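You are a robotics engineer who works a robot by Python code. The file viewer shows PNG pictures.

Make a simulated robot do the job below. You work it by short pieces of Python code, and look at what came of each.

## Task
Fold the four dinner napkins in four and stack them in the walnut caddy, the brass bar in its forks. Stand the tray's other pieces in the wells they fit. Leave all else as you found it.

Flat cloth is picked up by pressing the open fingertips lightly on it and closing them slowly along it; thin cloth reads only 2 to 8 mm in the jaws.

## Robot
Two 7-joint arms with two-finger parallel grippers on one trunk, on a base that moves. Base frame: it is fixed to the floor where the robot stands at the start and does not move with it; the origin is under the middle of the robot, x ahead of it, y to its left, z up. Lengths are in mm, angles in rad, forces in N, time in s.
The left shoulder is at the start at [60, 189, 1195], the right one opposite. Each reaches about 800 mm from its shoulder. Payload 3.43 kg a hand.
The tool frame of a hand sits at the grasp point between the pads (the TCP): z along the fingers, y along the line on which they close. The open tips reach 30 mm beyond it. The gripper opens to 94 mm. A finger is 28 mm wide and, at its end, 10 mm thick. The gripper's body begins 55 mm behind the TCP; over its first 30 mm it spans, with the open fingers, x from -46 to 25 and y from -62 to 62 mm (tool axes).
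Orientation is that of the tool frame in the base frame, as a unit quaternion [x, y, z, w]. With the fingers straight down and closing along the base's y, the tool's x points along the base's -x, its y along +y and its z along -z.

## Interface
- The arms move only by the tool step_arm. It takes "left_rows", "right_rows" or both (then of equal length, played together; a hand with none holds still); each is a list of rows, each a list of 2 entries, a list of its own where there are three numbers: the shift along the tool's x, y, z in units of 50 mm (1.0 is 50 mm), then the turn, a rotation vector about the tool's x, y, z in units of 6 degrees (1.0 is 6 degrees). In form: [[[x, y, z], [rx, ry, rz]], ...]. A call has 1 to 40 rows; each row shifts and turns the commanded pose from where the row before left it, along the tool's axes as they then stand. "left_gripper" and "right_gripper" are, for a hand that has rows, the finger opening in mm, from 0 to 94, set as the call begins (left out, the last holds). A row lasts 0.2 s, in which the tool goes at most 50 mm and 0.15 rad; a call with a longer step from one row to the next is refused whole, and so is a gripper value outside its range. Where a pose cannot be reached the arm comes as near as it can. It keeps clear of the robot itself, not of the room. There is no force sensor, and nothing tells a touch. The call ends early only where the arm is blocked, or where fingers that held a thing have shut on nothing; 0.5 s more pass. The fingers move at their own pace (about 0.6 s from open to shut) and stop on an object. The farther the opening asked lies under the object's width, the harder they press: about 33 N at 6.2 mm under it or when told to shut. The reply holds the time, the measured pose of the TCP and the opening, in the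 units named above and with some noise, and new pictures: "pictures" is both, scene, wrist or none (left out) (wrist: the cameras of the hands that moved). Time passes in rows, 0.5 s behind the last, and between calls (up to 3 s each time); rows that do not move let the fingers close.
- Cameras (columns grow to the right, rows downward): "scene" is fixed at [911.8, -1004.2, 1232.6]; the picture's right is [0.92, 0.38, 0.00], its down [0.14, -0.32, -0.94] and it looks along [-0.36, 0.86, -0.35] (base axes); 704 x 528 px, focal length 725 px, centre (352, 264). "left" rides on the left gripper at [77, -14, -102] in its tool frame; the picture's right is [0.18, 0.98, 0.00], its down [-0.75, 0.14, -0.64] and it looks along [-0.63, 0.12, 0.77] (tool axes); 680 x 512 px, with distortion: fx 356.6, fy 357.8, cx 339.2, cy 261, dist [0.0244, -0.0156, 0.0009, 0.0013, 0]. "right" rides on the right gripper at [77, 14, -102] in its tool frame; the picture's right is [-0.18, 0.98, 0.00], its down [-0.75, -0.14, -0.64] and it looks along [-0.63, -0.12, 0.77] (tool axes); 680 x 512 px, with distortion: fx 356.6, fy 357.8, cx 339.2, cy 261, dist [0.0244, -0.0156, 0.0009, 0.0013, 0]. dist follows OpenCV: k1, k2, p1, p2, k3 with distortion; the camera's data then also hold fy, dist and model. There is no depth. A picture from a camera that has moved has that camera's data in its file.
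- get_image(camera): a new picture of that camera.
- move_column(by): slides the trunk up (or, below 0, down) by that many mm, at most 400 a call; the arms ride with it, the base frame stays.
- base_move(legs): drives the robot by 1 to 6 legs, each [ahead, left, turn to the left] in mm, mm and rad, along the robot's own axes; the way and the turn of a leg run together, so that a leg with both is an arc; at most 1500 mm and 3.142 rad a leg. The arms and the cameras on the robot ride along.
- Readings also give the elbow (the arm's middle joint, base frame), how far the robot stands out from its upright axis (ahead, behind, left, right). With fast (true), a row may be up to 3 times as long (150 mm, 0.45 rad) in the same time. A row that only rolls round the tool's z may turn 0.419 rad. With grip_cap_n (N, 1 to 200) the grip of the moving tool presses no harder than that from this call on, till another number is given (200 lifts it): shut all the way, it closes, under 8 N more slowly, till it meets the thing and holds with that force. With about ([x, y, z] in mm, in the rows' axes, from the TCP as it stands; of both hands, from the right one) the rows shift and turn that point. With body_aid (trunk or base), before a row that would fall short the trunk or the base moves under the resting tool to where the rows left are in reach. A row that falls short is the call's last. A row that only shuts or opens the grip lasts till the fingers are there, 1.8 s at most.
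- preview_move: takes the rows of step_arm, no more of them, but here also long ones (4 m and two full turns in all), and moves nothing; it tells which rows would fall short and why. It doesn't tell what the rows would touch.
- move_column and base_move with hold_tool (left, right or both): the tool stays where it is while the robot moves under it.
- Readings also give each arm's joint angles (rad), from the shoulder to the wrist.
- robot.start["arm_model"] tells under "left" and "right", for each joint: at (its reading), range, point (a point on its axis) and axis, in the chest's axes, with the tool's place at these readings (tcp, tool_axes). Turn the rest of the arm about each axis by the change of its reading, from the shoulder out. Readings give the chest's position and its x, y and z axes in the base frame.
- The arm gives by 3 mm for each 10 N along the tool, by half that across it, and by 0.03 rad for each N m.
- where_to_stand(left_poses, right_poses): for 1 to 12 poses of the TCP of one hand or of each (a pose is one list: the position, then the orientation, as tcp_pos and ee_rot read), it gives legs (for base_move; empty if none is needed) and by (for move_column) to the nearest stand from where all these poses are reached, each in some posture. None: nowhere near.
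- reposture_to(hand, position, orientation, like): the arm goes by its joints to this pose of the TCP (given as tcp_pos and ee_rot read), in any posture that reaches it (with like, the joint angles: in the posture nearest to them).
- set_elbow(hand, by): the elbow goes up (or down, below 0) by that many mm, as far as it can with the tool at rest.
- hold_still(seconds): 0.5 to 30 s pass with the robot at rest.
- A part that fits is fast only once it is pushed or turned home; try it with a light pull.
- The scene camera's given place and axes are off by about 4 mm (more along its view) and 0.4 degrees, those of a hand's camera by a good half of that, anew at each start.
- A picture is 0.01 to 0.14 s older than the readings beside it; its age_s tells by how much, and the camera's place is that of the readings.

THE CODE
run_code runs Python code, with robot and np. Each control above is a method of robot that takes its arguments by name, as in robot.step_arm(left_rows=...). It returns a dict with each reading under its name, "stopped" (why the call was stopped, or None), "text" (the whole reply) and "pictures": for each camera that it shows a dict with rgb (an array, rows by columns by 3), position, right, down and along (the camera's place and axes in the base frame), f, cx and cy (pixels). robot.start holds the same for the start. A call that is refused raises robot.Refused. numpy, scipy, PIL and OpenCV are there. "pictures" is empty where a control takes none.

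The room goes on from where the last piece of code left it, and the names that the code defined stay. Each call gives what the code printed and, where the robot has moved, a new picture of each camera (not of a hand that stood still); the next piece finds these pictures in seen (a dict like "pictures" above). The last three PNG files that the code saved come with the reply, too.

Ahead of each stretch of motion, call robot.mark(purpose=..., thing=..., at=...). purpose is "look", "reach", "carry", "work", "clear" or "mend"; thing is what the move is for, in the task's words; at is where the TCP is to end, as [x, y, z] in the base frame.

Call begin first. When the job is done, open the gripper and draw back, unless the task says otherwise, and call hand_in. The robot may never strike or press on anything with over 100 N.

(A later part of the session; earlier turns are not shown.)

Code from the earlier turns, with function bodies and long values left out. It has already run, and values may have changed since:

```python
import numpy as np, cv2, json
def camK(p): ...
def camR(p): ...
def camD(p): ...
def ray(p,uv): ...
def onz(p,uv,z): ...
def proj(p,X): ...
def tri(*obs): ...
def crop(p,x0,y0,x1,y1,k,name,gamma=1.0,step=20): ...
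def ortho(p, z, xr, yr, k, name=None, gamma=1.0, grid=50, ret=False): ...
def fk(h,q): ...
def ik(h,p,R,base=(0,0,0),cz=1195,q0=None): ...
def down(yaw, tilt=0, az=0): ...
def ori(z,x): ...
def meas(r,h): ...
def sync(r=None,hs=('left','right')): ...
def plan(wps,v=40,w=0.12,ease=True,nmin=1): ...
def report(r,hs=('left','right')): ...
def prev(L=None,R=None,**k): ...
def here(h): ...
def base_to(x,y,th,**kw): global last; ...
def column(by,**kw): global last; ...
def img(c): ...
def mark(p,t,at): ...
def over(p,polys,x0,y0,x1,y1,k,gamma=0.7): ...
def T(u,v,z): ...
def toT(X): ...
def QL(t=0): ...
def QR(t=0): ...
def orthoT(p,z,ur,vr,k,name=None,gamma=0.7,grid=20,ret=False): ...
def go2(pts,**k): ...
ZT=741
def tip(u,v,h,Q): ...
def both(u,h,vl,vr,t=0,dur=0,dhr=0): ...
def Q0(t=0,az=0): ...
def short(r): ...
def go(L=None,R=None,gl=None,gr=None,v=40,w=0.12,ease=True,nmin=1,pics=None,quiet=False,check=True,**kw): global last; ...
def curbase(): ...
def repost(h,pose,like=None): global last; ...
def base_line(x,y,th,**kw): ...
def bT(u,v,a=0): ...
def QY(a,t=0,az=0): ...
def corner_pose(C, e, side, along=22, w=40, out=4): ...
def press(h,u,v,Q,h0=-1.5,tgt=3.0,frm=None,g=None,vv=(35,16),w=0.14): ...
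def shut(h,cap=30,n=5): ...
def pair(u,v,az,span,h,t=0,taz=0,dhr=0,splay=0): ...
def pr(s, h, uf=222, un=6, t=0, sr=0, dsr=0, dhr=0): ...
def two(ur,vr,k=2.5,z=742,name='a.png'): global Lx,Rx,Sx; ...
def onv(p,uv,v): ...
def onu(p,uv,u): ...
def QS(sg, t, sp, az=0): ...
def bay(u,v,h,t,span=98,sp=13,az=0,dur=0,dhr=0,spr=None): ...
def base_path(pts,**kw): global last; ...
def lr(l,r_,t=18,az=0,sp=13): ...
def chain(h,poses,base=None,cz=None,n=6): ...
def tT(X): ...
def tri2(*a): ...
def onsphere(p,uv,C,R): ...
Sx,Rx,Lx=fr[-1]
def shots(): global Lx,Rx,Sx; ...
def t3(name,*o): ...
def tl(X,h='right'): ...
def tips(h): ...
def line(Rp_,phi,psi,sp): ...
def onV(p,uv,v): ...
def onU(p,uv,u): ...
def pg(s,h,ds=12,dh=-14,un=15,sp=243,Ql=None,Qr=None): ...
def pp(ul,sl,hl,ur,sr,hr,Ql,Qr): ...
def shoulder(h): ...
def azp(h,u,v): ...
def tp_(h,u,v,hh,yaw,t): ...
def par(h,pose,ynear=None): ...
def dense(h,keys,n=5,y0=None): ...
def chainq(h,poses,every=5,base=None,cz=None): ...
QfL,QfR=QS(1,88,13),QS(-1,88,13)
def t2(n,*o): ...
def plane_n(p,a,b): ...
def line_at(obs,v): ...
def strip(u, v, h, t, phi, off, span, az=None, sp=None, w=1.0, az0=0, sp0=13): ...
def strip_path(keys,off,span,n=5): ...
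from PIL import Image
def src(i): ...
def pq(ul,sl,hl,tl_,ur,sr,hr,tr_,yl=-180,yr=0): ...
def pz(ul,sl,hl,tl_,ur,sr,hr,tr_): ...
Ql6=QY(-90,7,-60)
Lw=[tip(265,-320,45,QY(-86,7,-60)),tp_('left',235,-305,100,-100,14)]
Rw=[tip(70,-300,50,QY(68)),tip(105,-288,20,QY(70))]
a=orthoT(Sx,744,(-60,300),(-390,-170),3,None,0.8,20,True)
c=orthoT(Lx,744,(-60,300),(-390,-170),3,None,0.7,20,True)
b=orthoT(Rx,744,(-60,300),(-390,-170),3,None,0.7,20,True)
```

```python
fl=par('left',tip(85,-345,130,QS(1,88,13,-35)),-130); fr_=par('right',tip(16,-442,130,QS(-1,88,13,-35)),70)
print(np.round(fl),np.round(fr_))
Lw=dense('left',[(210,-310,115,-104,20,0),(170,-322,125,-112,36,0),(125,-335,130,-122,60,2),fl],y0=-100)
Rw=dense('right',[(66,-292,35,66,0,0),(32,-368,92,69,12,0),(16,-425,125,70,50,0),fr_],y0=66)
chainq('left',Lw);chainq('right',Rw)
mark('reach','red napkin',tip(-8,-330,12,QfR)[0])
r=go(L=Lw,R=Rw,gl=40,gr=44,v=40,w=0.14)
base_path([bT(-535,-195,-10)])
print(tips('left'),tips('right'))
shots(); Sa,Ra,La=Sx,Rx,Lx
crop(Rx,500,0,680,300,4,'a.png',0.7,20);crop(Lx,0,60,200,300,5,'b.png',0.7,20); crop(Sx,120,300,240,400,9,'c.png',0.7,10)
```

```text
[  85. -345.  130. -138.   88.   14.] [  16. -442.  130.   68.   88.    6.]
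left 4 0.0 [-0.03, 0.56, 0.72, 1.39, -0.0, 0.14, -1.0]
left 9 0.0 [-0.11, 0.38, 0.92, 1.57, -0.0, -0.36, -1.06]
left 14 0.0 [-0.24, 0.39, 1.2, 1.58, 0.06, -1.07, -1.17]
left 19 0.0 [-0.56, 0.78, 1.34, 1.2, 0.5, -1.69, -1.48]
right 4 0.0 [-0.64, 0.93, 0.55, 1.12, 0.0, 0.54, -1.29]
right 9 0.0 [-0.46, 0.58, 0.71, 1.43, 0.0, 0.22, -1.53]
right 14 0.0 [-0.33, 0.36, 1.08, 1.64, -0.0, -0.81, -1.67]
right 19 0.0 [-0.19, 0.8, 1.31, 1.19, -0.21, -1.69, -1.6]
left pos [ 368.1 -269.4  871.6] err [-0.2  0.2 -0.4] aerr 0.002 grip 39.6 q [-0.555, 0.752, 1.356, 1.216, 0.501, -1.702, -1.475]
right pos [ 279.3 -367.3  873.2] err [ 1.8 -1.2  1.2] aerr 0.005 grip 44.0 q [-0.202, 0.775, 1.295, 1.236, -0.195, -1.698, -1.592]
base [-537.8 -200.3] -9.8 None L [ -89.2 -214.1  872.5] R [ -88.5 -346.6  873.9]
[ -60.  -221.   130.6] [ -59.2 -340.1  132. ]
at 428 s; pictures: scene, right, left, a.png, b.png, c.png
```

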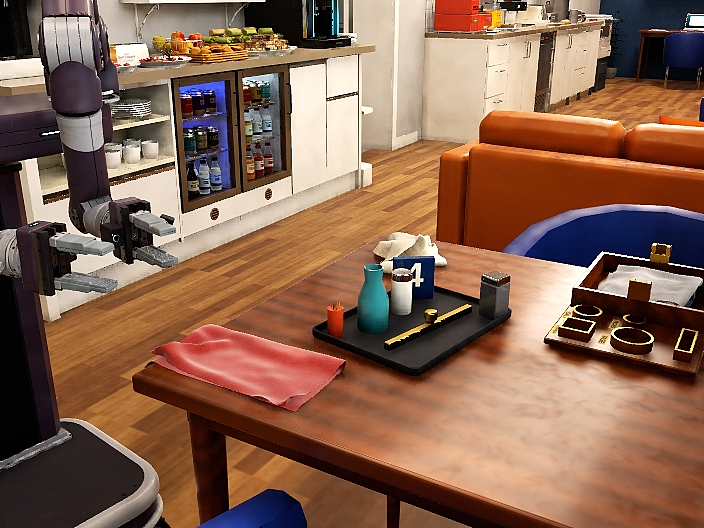

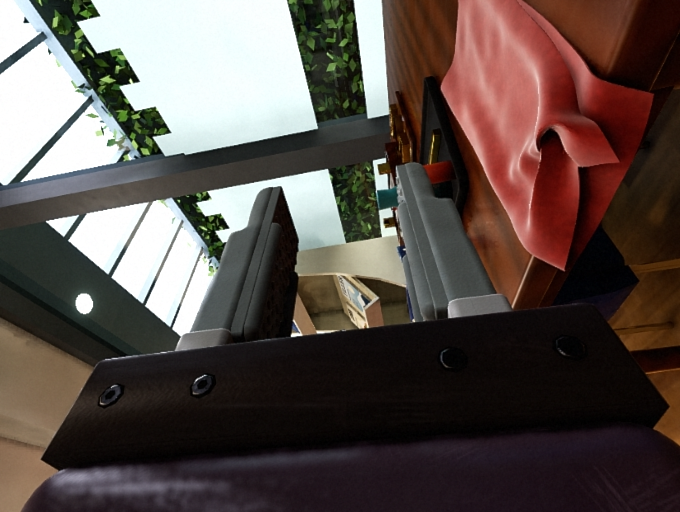

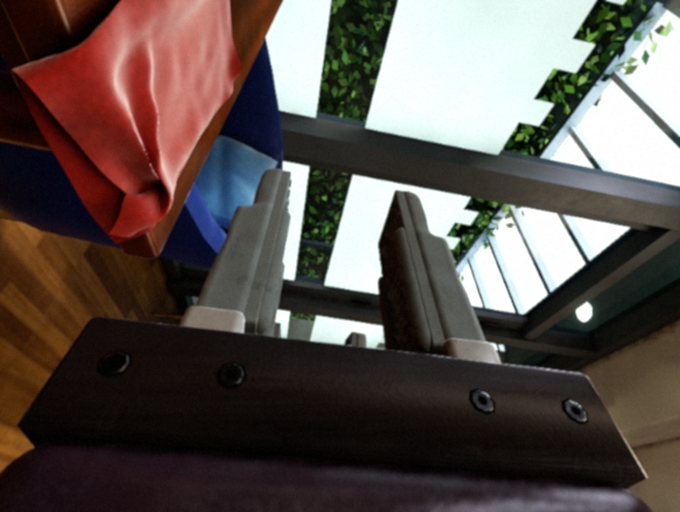

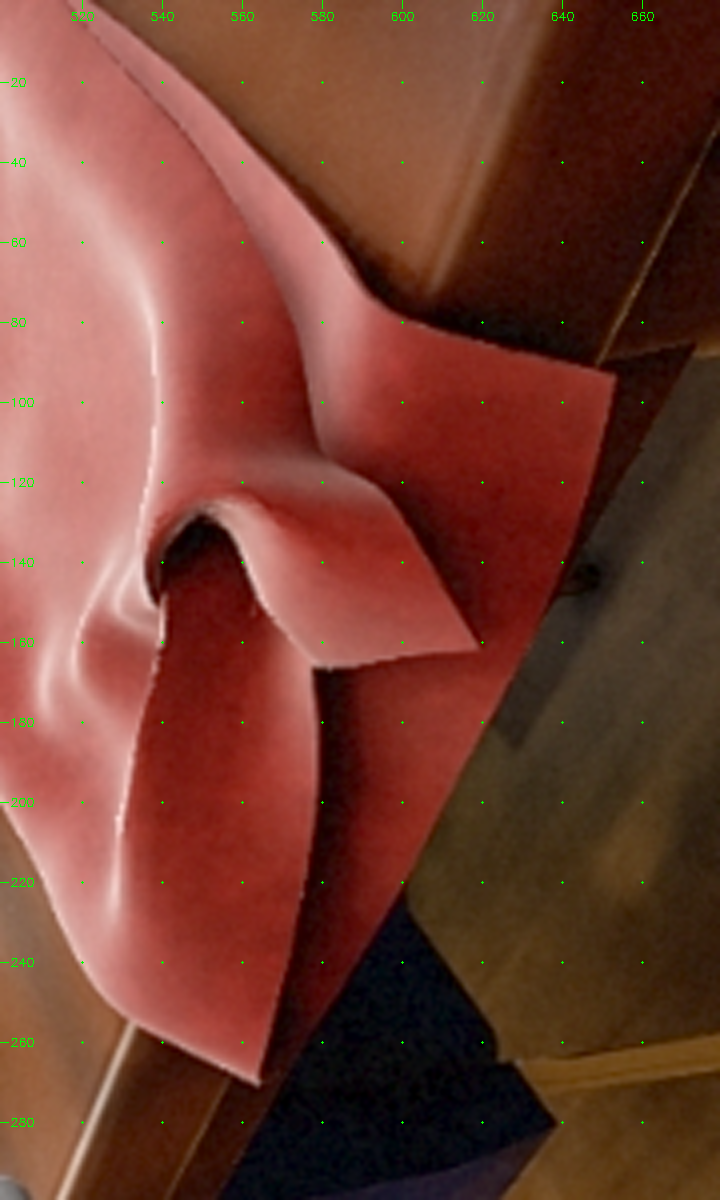

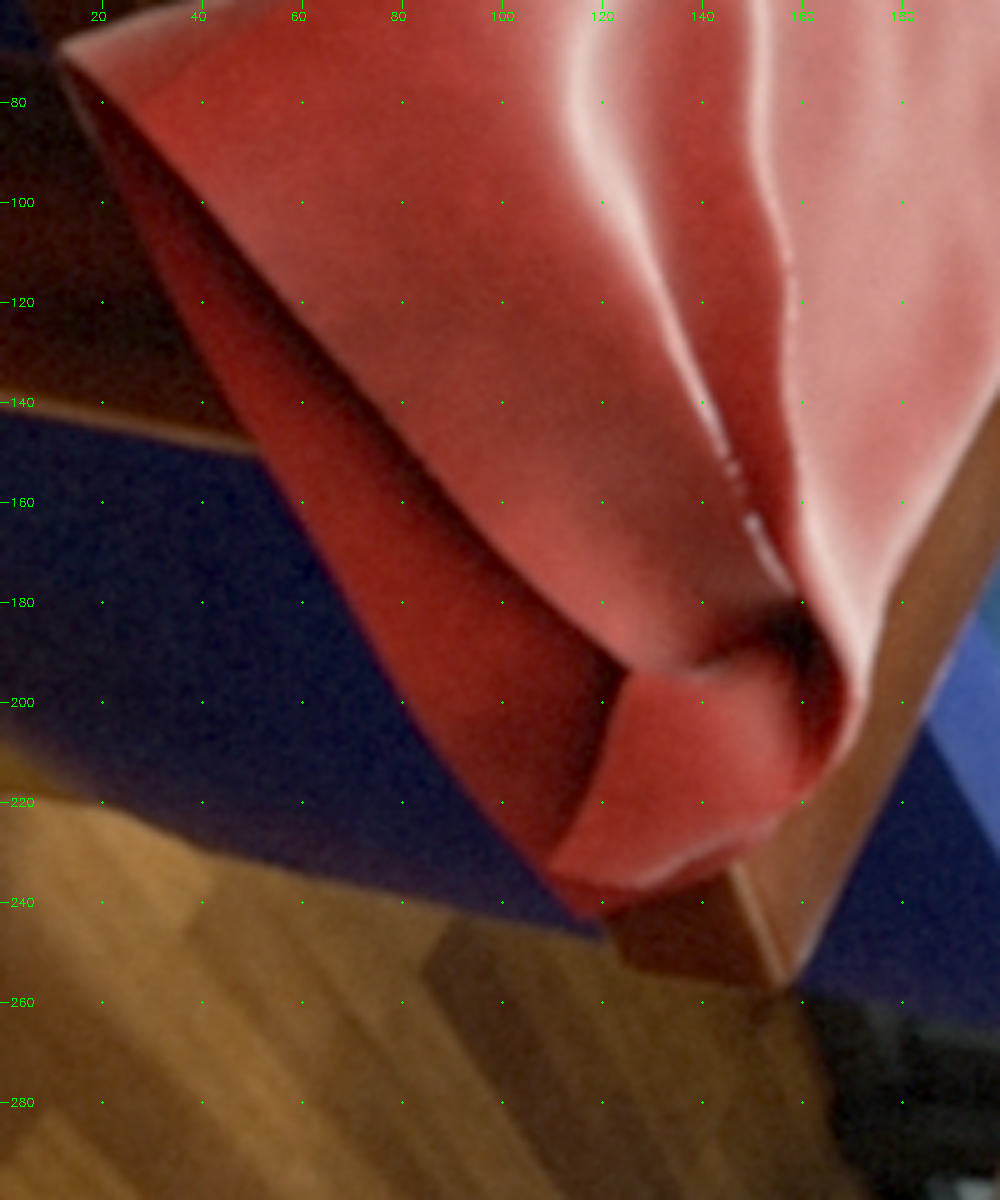

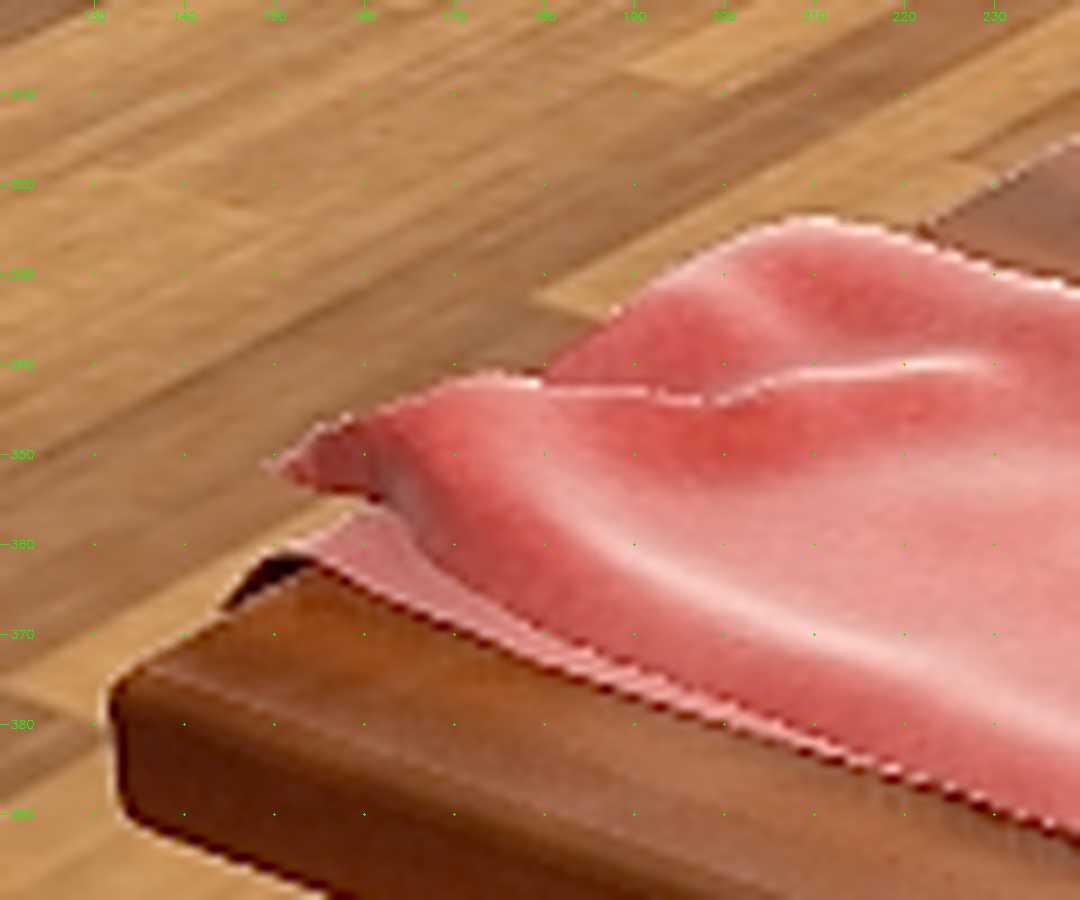

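```python
t2('fold',(La,(12,70)),(Ra,(565,271)))
t2('leaf',(La,(109,234)),(Ra,(619,162)))
t2('lower',(La,(116,243)),(Ra,(653,93)))
t2('kink',(La,(126,193)),(Ra,(579,166)))
print('lower edge mid',[line_at([(La,(25,100),(85,207)),(Ra,(648,120),(590,235))],v) for v in(-240,-280,-320,-335)])
print('upper edge',[line_at([(La,(30,88),(100,170)),(Ra,(579,200),(568,255))],v) for v in(-230,-240,-260)])
print('edge R',[tT(onz(Ra,uv,741)) for uv in[(516,298),(532,257),(607,70)]])
print('edge L',[tT(onz(La,uv,741)) for uv in[(146,234),(156,255),(10,45)]])
```

```text
fold [ -30.5 -209.3  -11.1] [0.4, 0.4]
leaf [ -33.2 -309.6   -4.4] [1.6, 1.6]
lower [ -20.9 -336.5  -14.1] [2.0, 2.0]
kink [ -12.7 -292.6    0.7] [2.9, 2.9]
lower edge mid [array([  70.5, -240. , -107.4]), array([  49.2, -280. ,  -86.6]), array([  28. , -320. ,  -65.8]), array([  20. , -335. ,  -58.1])]
upper edge [array([ -19.8, -230. ,  -14.1]), array([ -16.6, -240. ,  -14.1]), array([ -10.2, -260. ,  -14.2])]
edge R [array([  -8.1, -137.5,    0. ]), array([  -7.9, -199.5,    0. ]), array([  -8.5, -344. ,    0. ])]
edge L [array([  -3. , -342.6,    0. ]), array([  -0.8, -371.9,    0. ]), array([ -37.2, -194.4,    0. ])]
at 428 s; pictures: none, as the robot has not moved
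```

```python
mark('reach','red napkin',tip(-11,-323,4,QfR)[0])
r=go2([(tip(-56,-224,50,QfL),tip(-56,-326,50,QfR)),(tip(-46,-225,0,QfL),tip(-46,-324,0,QfR))],v=30)
shots()
crop(Rx,200,20,520,340,3,'a.png',0.6,20);crop(Lx,200,20,520,340,3,'b.png',0.6,20)
crop(Sx,60,290,260,420,6,'c.png',0.7,20)
```

```text
left pos [ 245.3 -146.2  740.8] err [ 1.6  0.7 -1.2] aerr 0.006 grip 39.6 q [-0.532, 1.419, 1.107, 0.73, 0.478, -1.639, -1.506]
right pos [ 229.7 -257.1  741. ] err [ 1.4  1.3 -1. ] aerr 0.006 grip 44.0 q [-0.267, 1.435, 1.056, 0.737, -0.131, -1.625, -1.573]
at 429 s; pictures: scene, right, left, a.png, b.png, c.png
```

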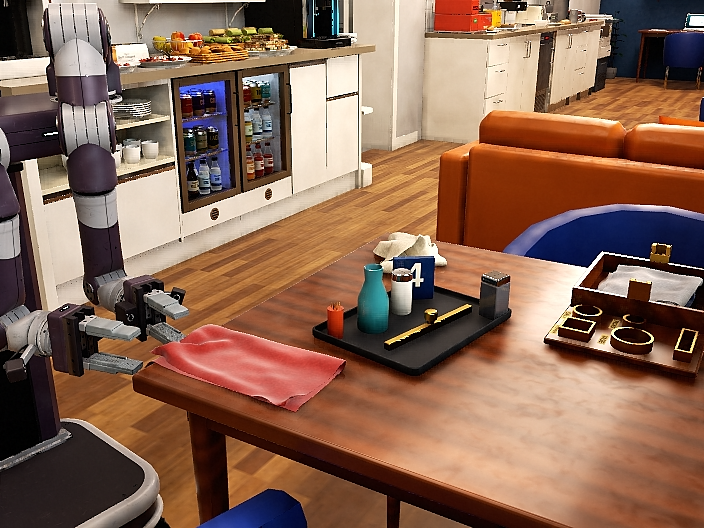

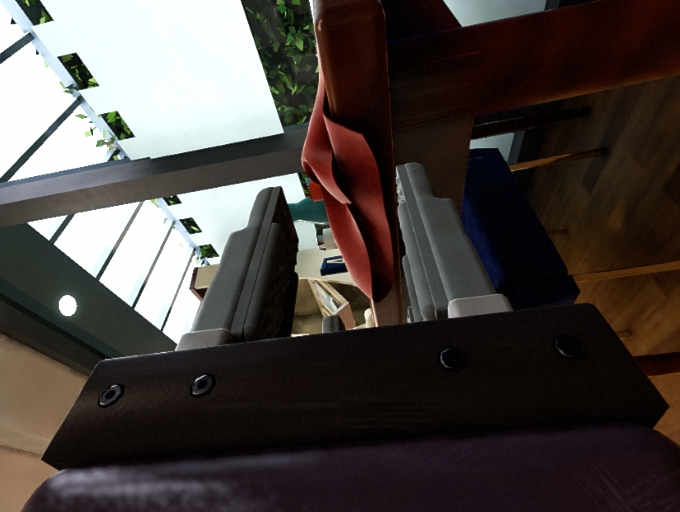

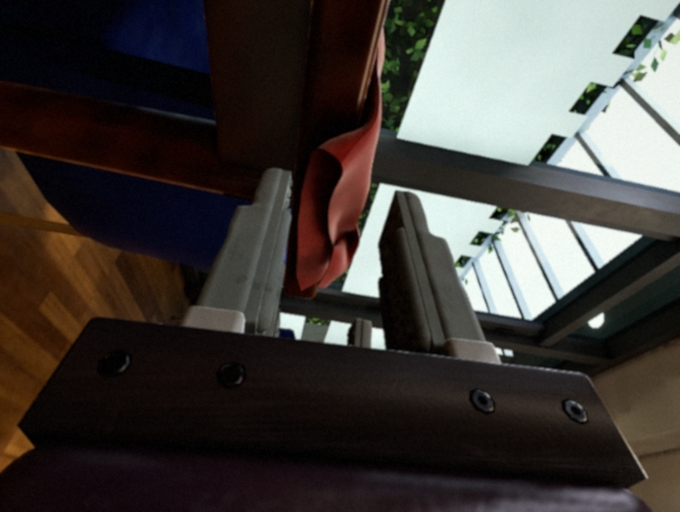

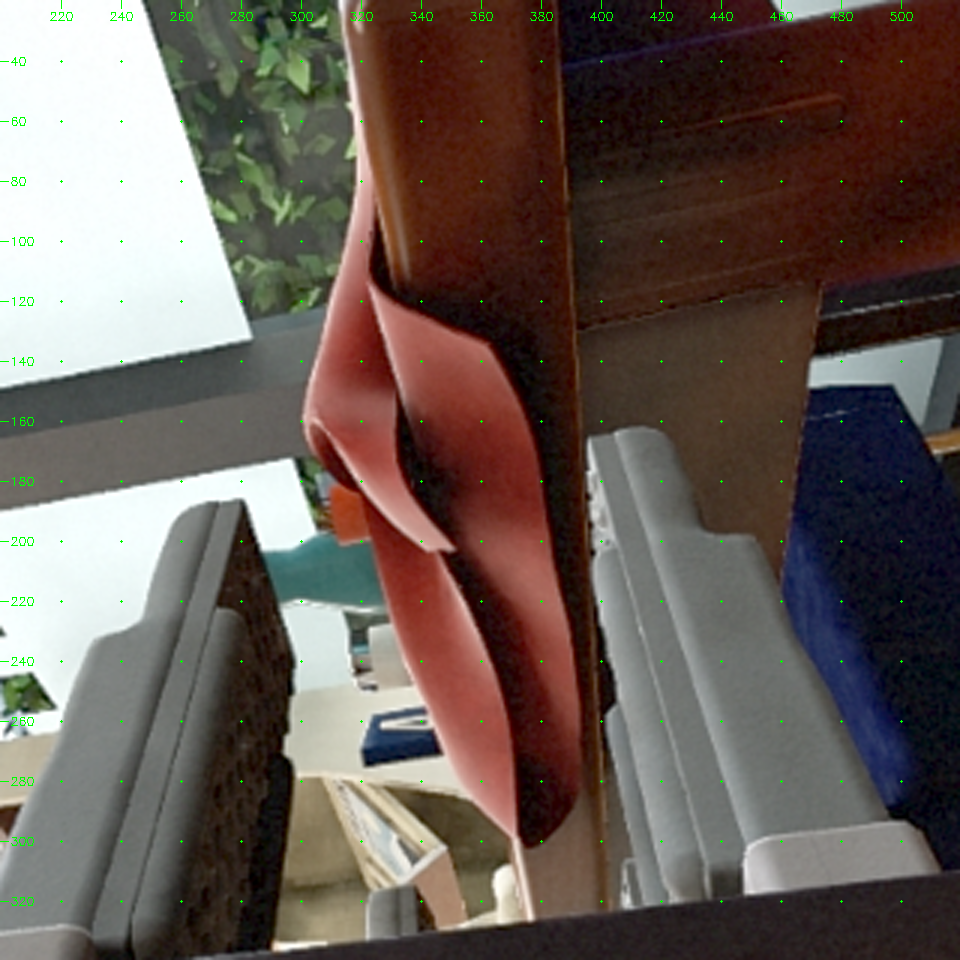

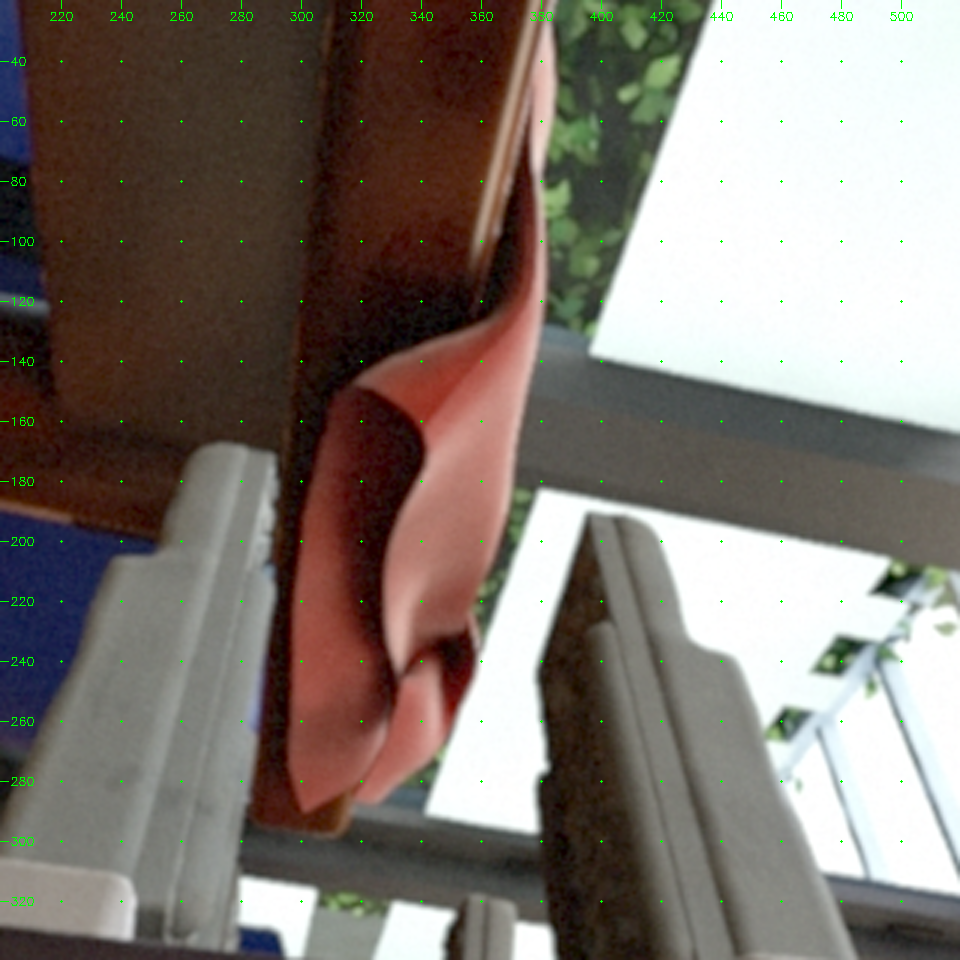

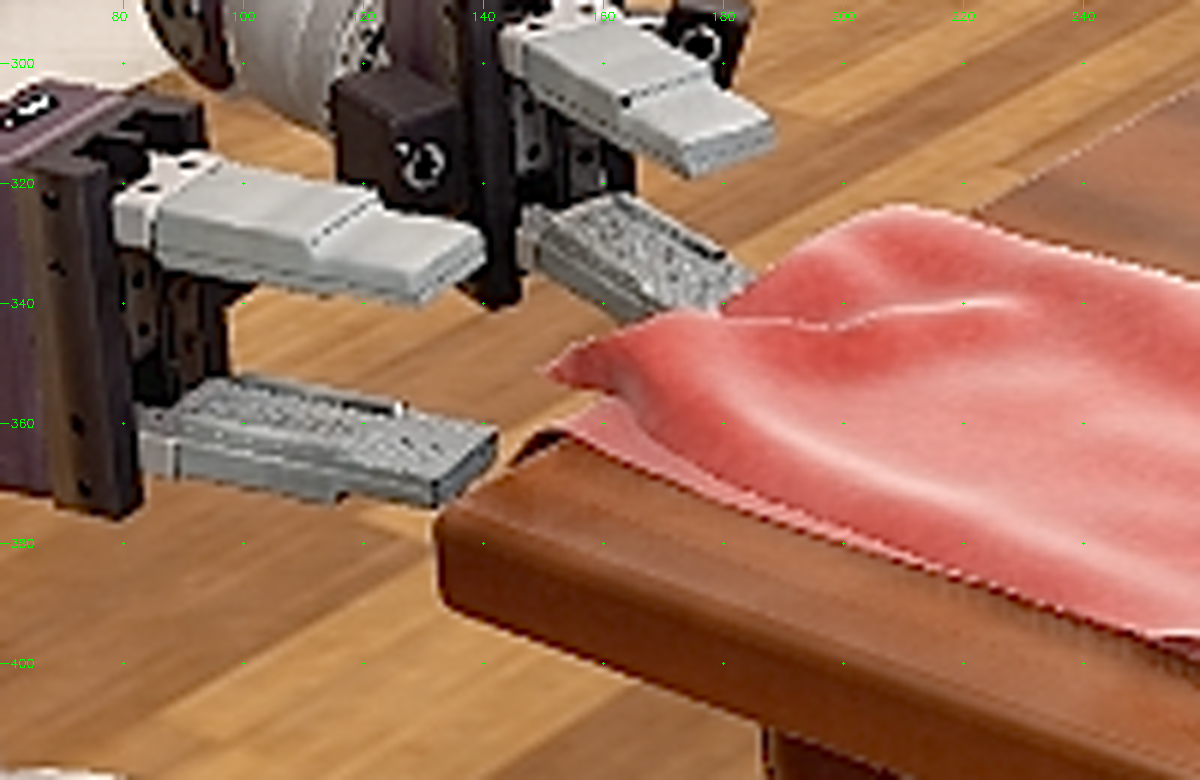

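```python
t2('L fold',(La,(12,70)),(Lx,(318,148))); t2('R lower',(Ra,(653,93)),(Rx,(363,134))); t2('R leaf',(Ra,(619,162)),(Rx,(351,203)))
print([tT(onU(Lx,uv,u)) for uv,u in[((308,158),-24),((302,190),-18)]],[tT(onU(Rx,uv,u)) for uv,u in[((376,165),-16),((383,200),-16)]])
uL,uR=-12,-10.5
mark('reach','red napkin',tip(uR,-323,9,QfR)[0])
r=go2([(tip(-36,-226,-4,QfL),tip(-36,-323,-2,QfR)),(tip(uL,-226,-3,QfL),tip(uR,-323,-1,QfR)),(tip(uL,-226,7,QfL),tip(uR,-323,8,QfR))],v=13,quiet=True)
r=go(L=here('left'),R=here('right'),gl=0,gr=0,nmin=5,ease=False,grip_cap_n=20,check=False)
shots()
crop(Rx,200,20,520,340,3,'a.png',0.6,20);crop(Lx,200,20,520,340,3,'b.png',0.6,20)
crop(Sx,60,290,360,430,4,'c.png',0.7,20)
```

```text
L fold [ -27.3 -211.2  -13.6] [0.1, 0.1]
R lower [ -20.2 -336.6  -16.9] [1.3, 1.3]
R leaf [ -32.7 -309.9   -6.3] [1.3, 1.3]
[array([ -24. , -219.8,  -17.3]), array([ -18. , -244.6,  -18.3])] [array([ -16. , -317.3,  -21.1]), array([ -16. , -293.8,  -22.5])]
left pos [ 278.7 -151.4  748.2] err [ 1.5  1.2 -0.8] aerr 0.007 grip 2.2 q [-0.447, 1.401, 1.061, 0.726, 0.393, -1.58, -1.543]
right pos [ 265.3 -261.2  749.2] err [ 1.7  1.  -0.8] aerr 0.007 grip 2.2 q [-0.255, 1.422, 0.993, 0.721, -0.15, -1.527, -1.564]
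at 433 s; pictures: scene, right, left, a.png, b.png, c.png
```

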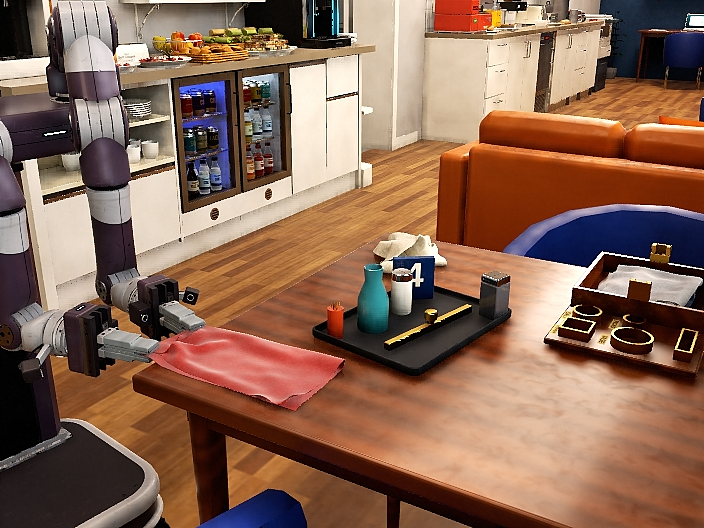

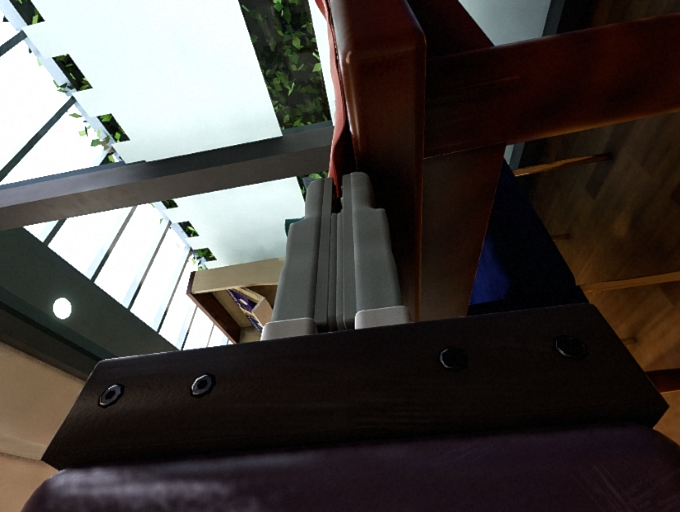

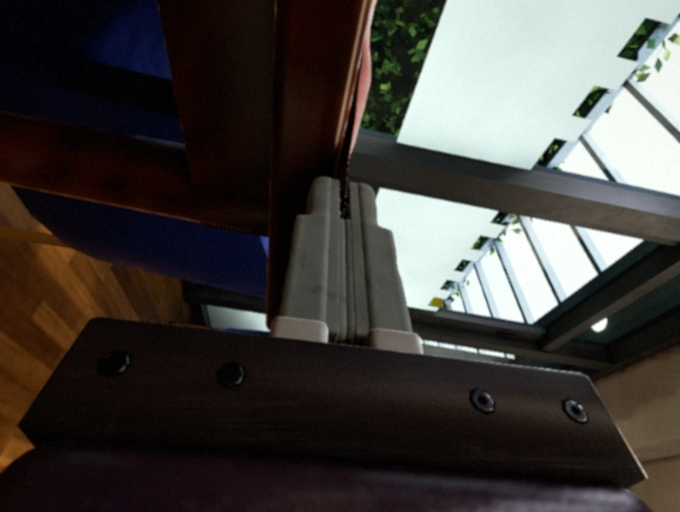

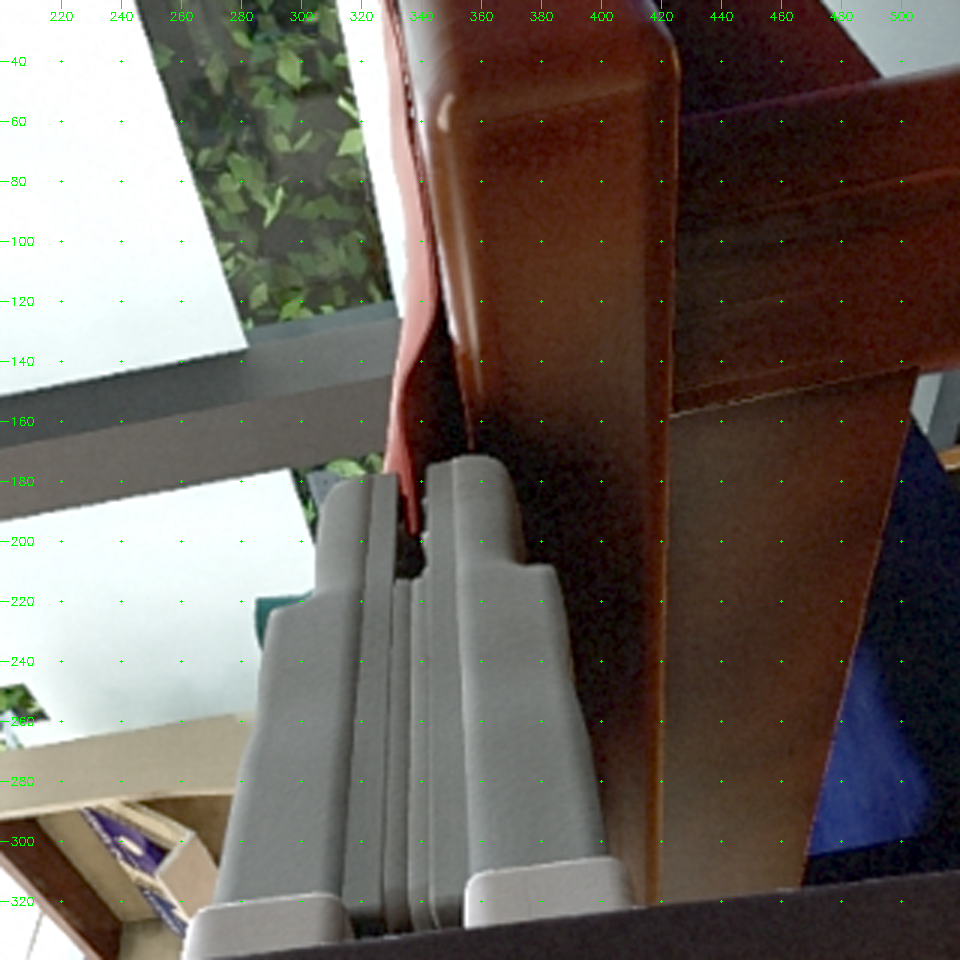

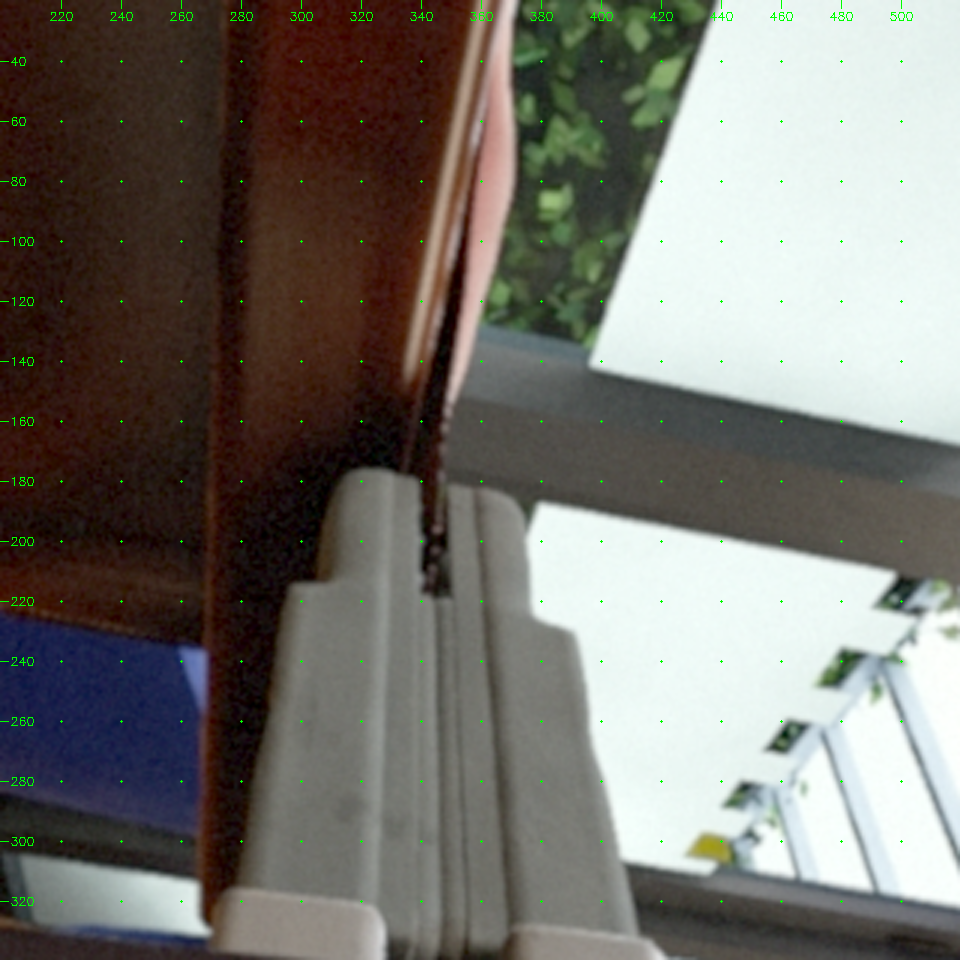

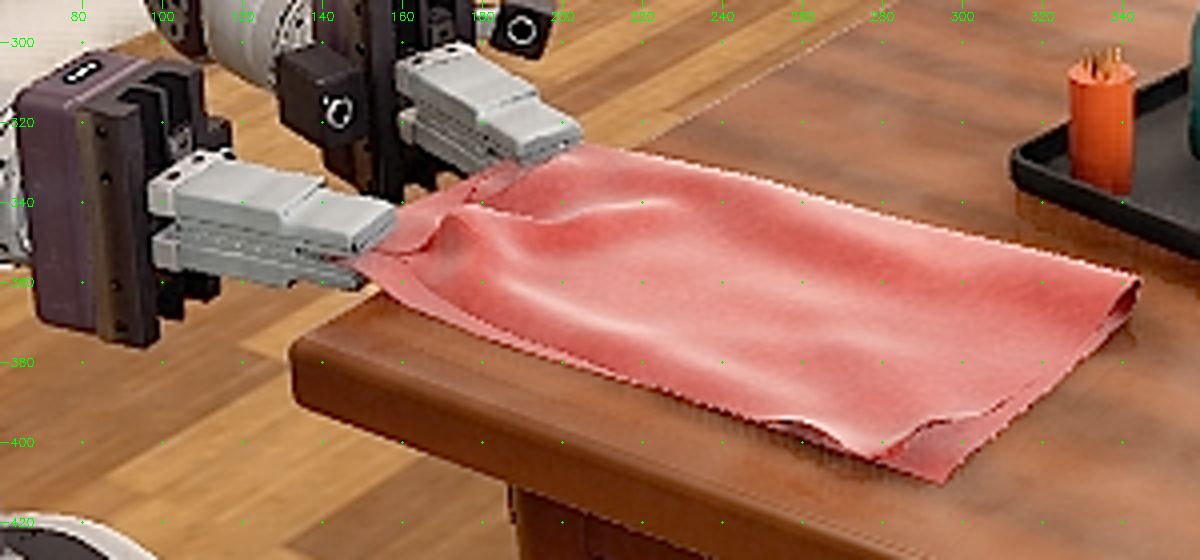

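```python
keys=[(-11.3,-274.5,7.5,88,0,0,0),(-12,-275,70,76,45,0.3,0),(-15,-272,160,58,85,1,0),(-40,-250,257,30,90,1,-8),(-90,-150,338,19,90,0,-18)]
pts=strip_path(keys,1.5,97)
mark('carry','red napkin',T(430,228,ZT+365))
r=go2(pts,v=30,w=0.11)
shots(); crop(Sx,60,60,360,430,2.5,'c.png',0.7,20)
Image.fromarray(np.hstack([Lx['rgb'],Rx['rgb']])).save('b.png')
```

```text
left pos [ 257.3  -21.  1106.2] err [ 3.4  2.4 -1.2] aerr 0.006 grip 2.2 q [0.166, -0.145, 0.625, 1.745, 0.494, 0.728, -2.253]
right pos [ 208.3 -121.1 1105.4] err [ 2.6  1.8 -0.5] aerr 0.006 grip 2.2 q [-0.675, -0.005, 0.634, 1.532, -0.14, 0.595, -0.696]
at 439 s; pictures: scene, right, left, c.png, b.png
```

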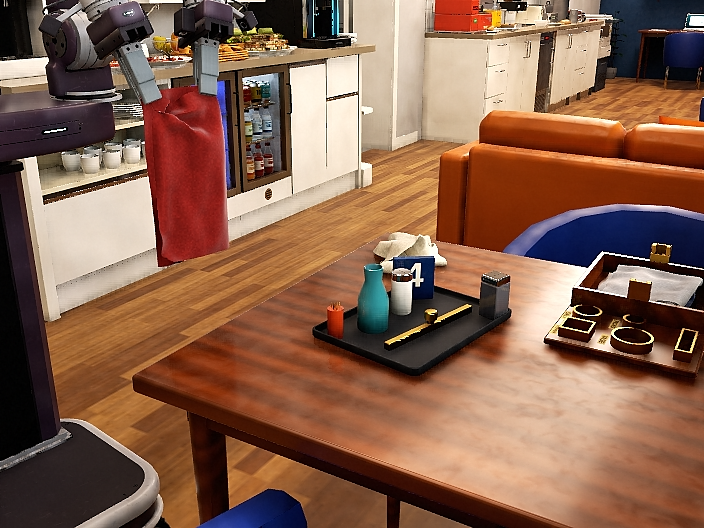

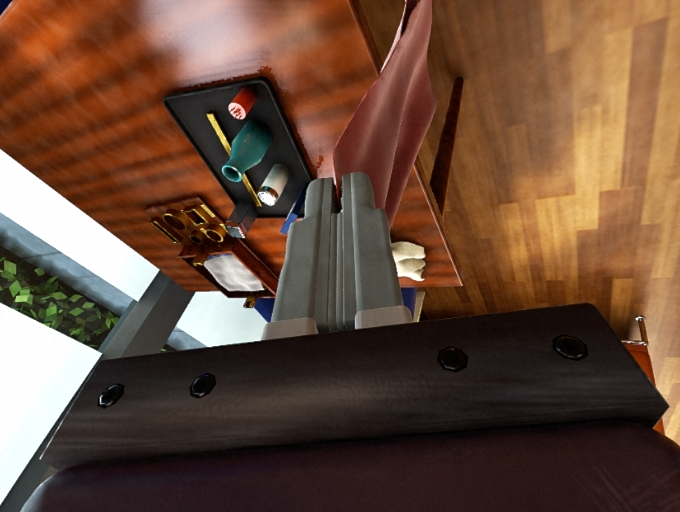

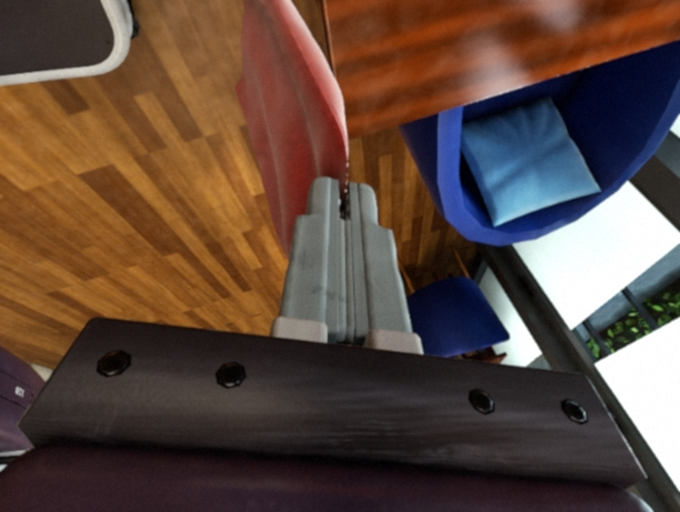

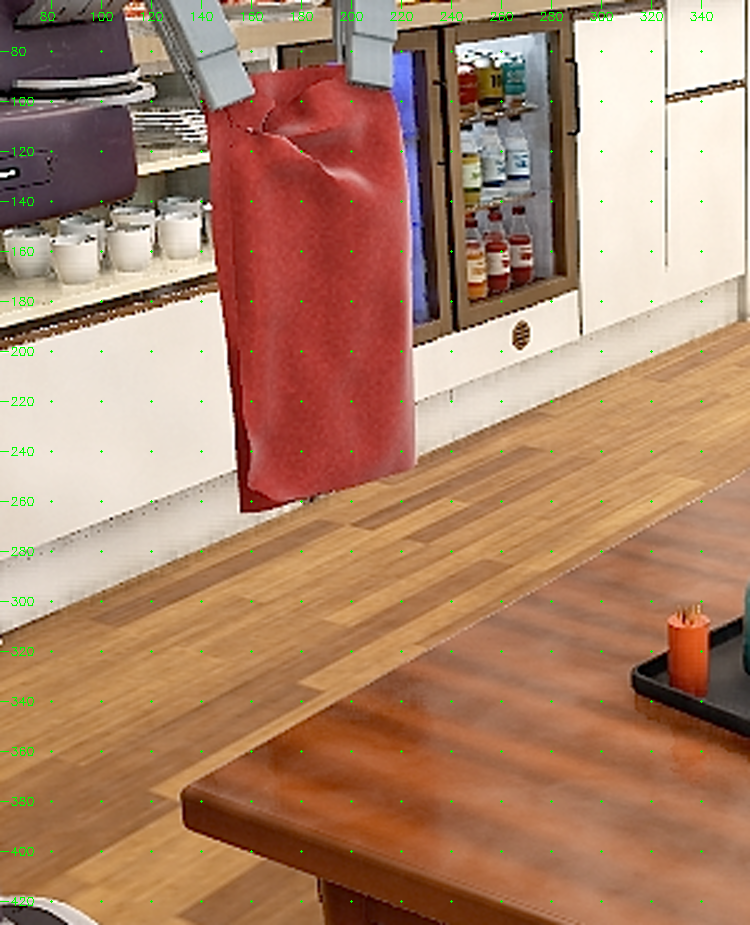

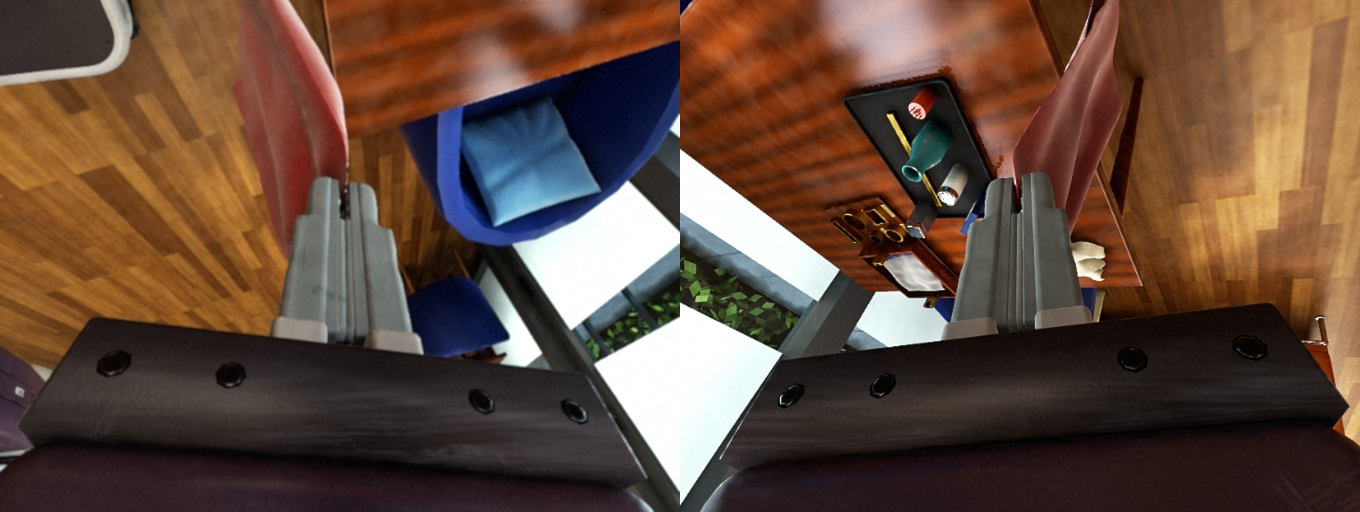

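```python
mark('carry','red napkin',T(428,218,ZT+365))
base_path([bT(-340,28,8),bT(20,32,8)])
print(tips('left'),tips('right'))
shots()
crop(Sx,520,170,704,330,6,'a.png',0.8,10)
a=orthoT(Lx,772,(440,700),(110,370),2.8,None,0.6,20,True);b=orthoT(Rx,772,(440,700),(110,370),2.8,None,0.6,20,True)
Image.fromarray(np.hstack([a,b])).save('b.png')
```

```text
base [21.1 26. ] 7.3 None L [ 425.3  265.9 1105.7] R [ 423.7  154.6 1104.8]
[434.8 258.8 337.1] [433.2 161.1 336.1]
at 444 s; pictures: scene, right, left, a.png, b.png
```

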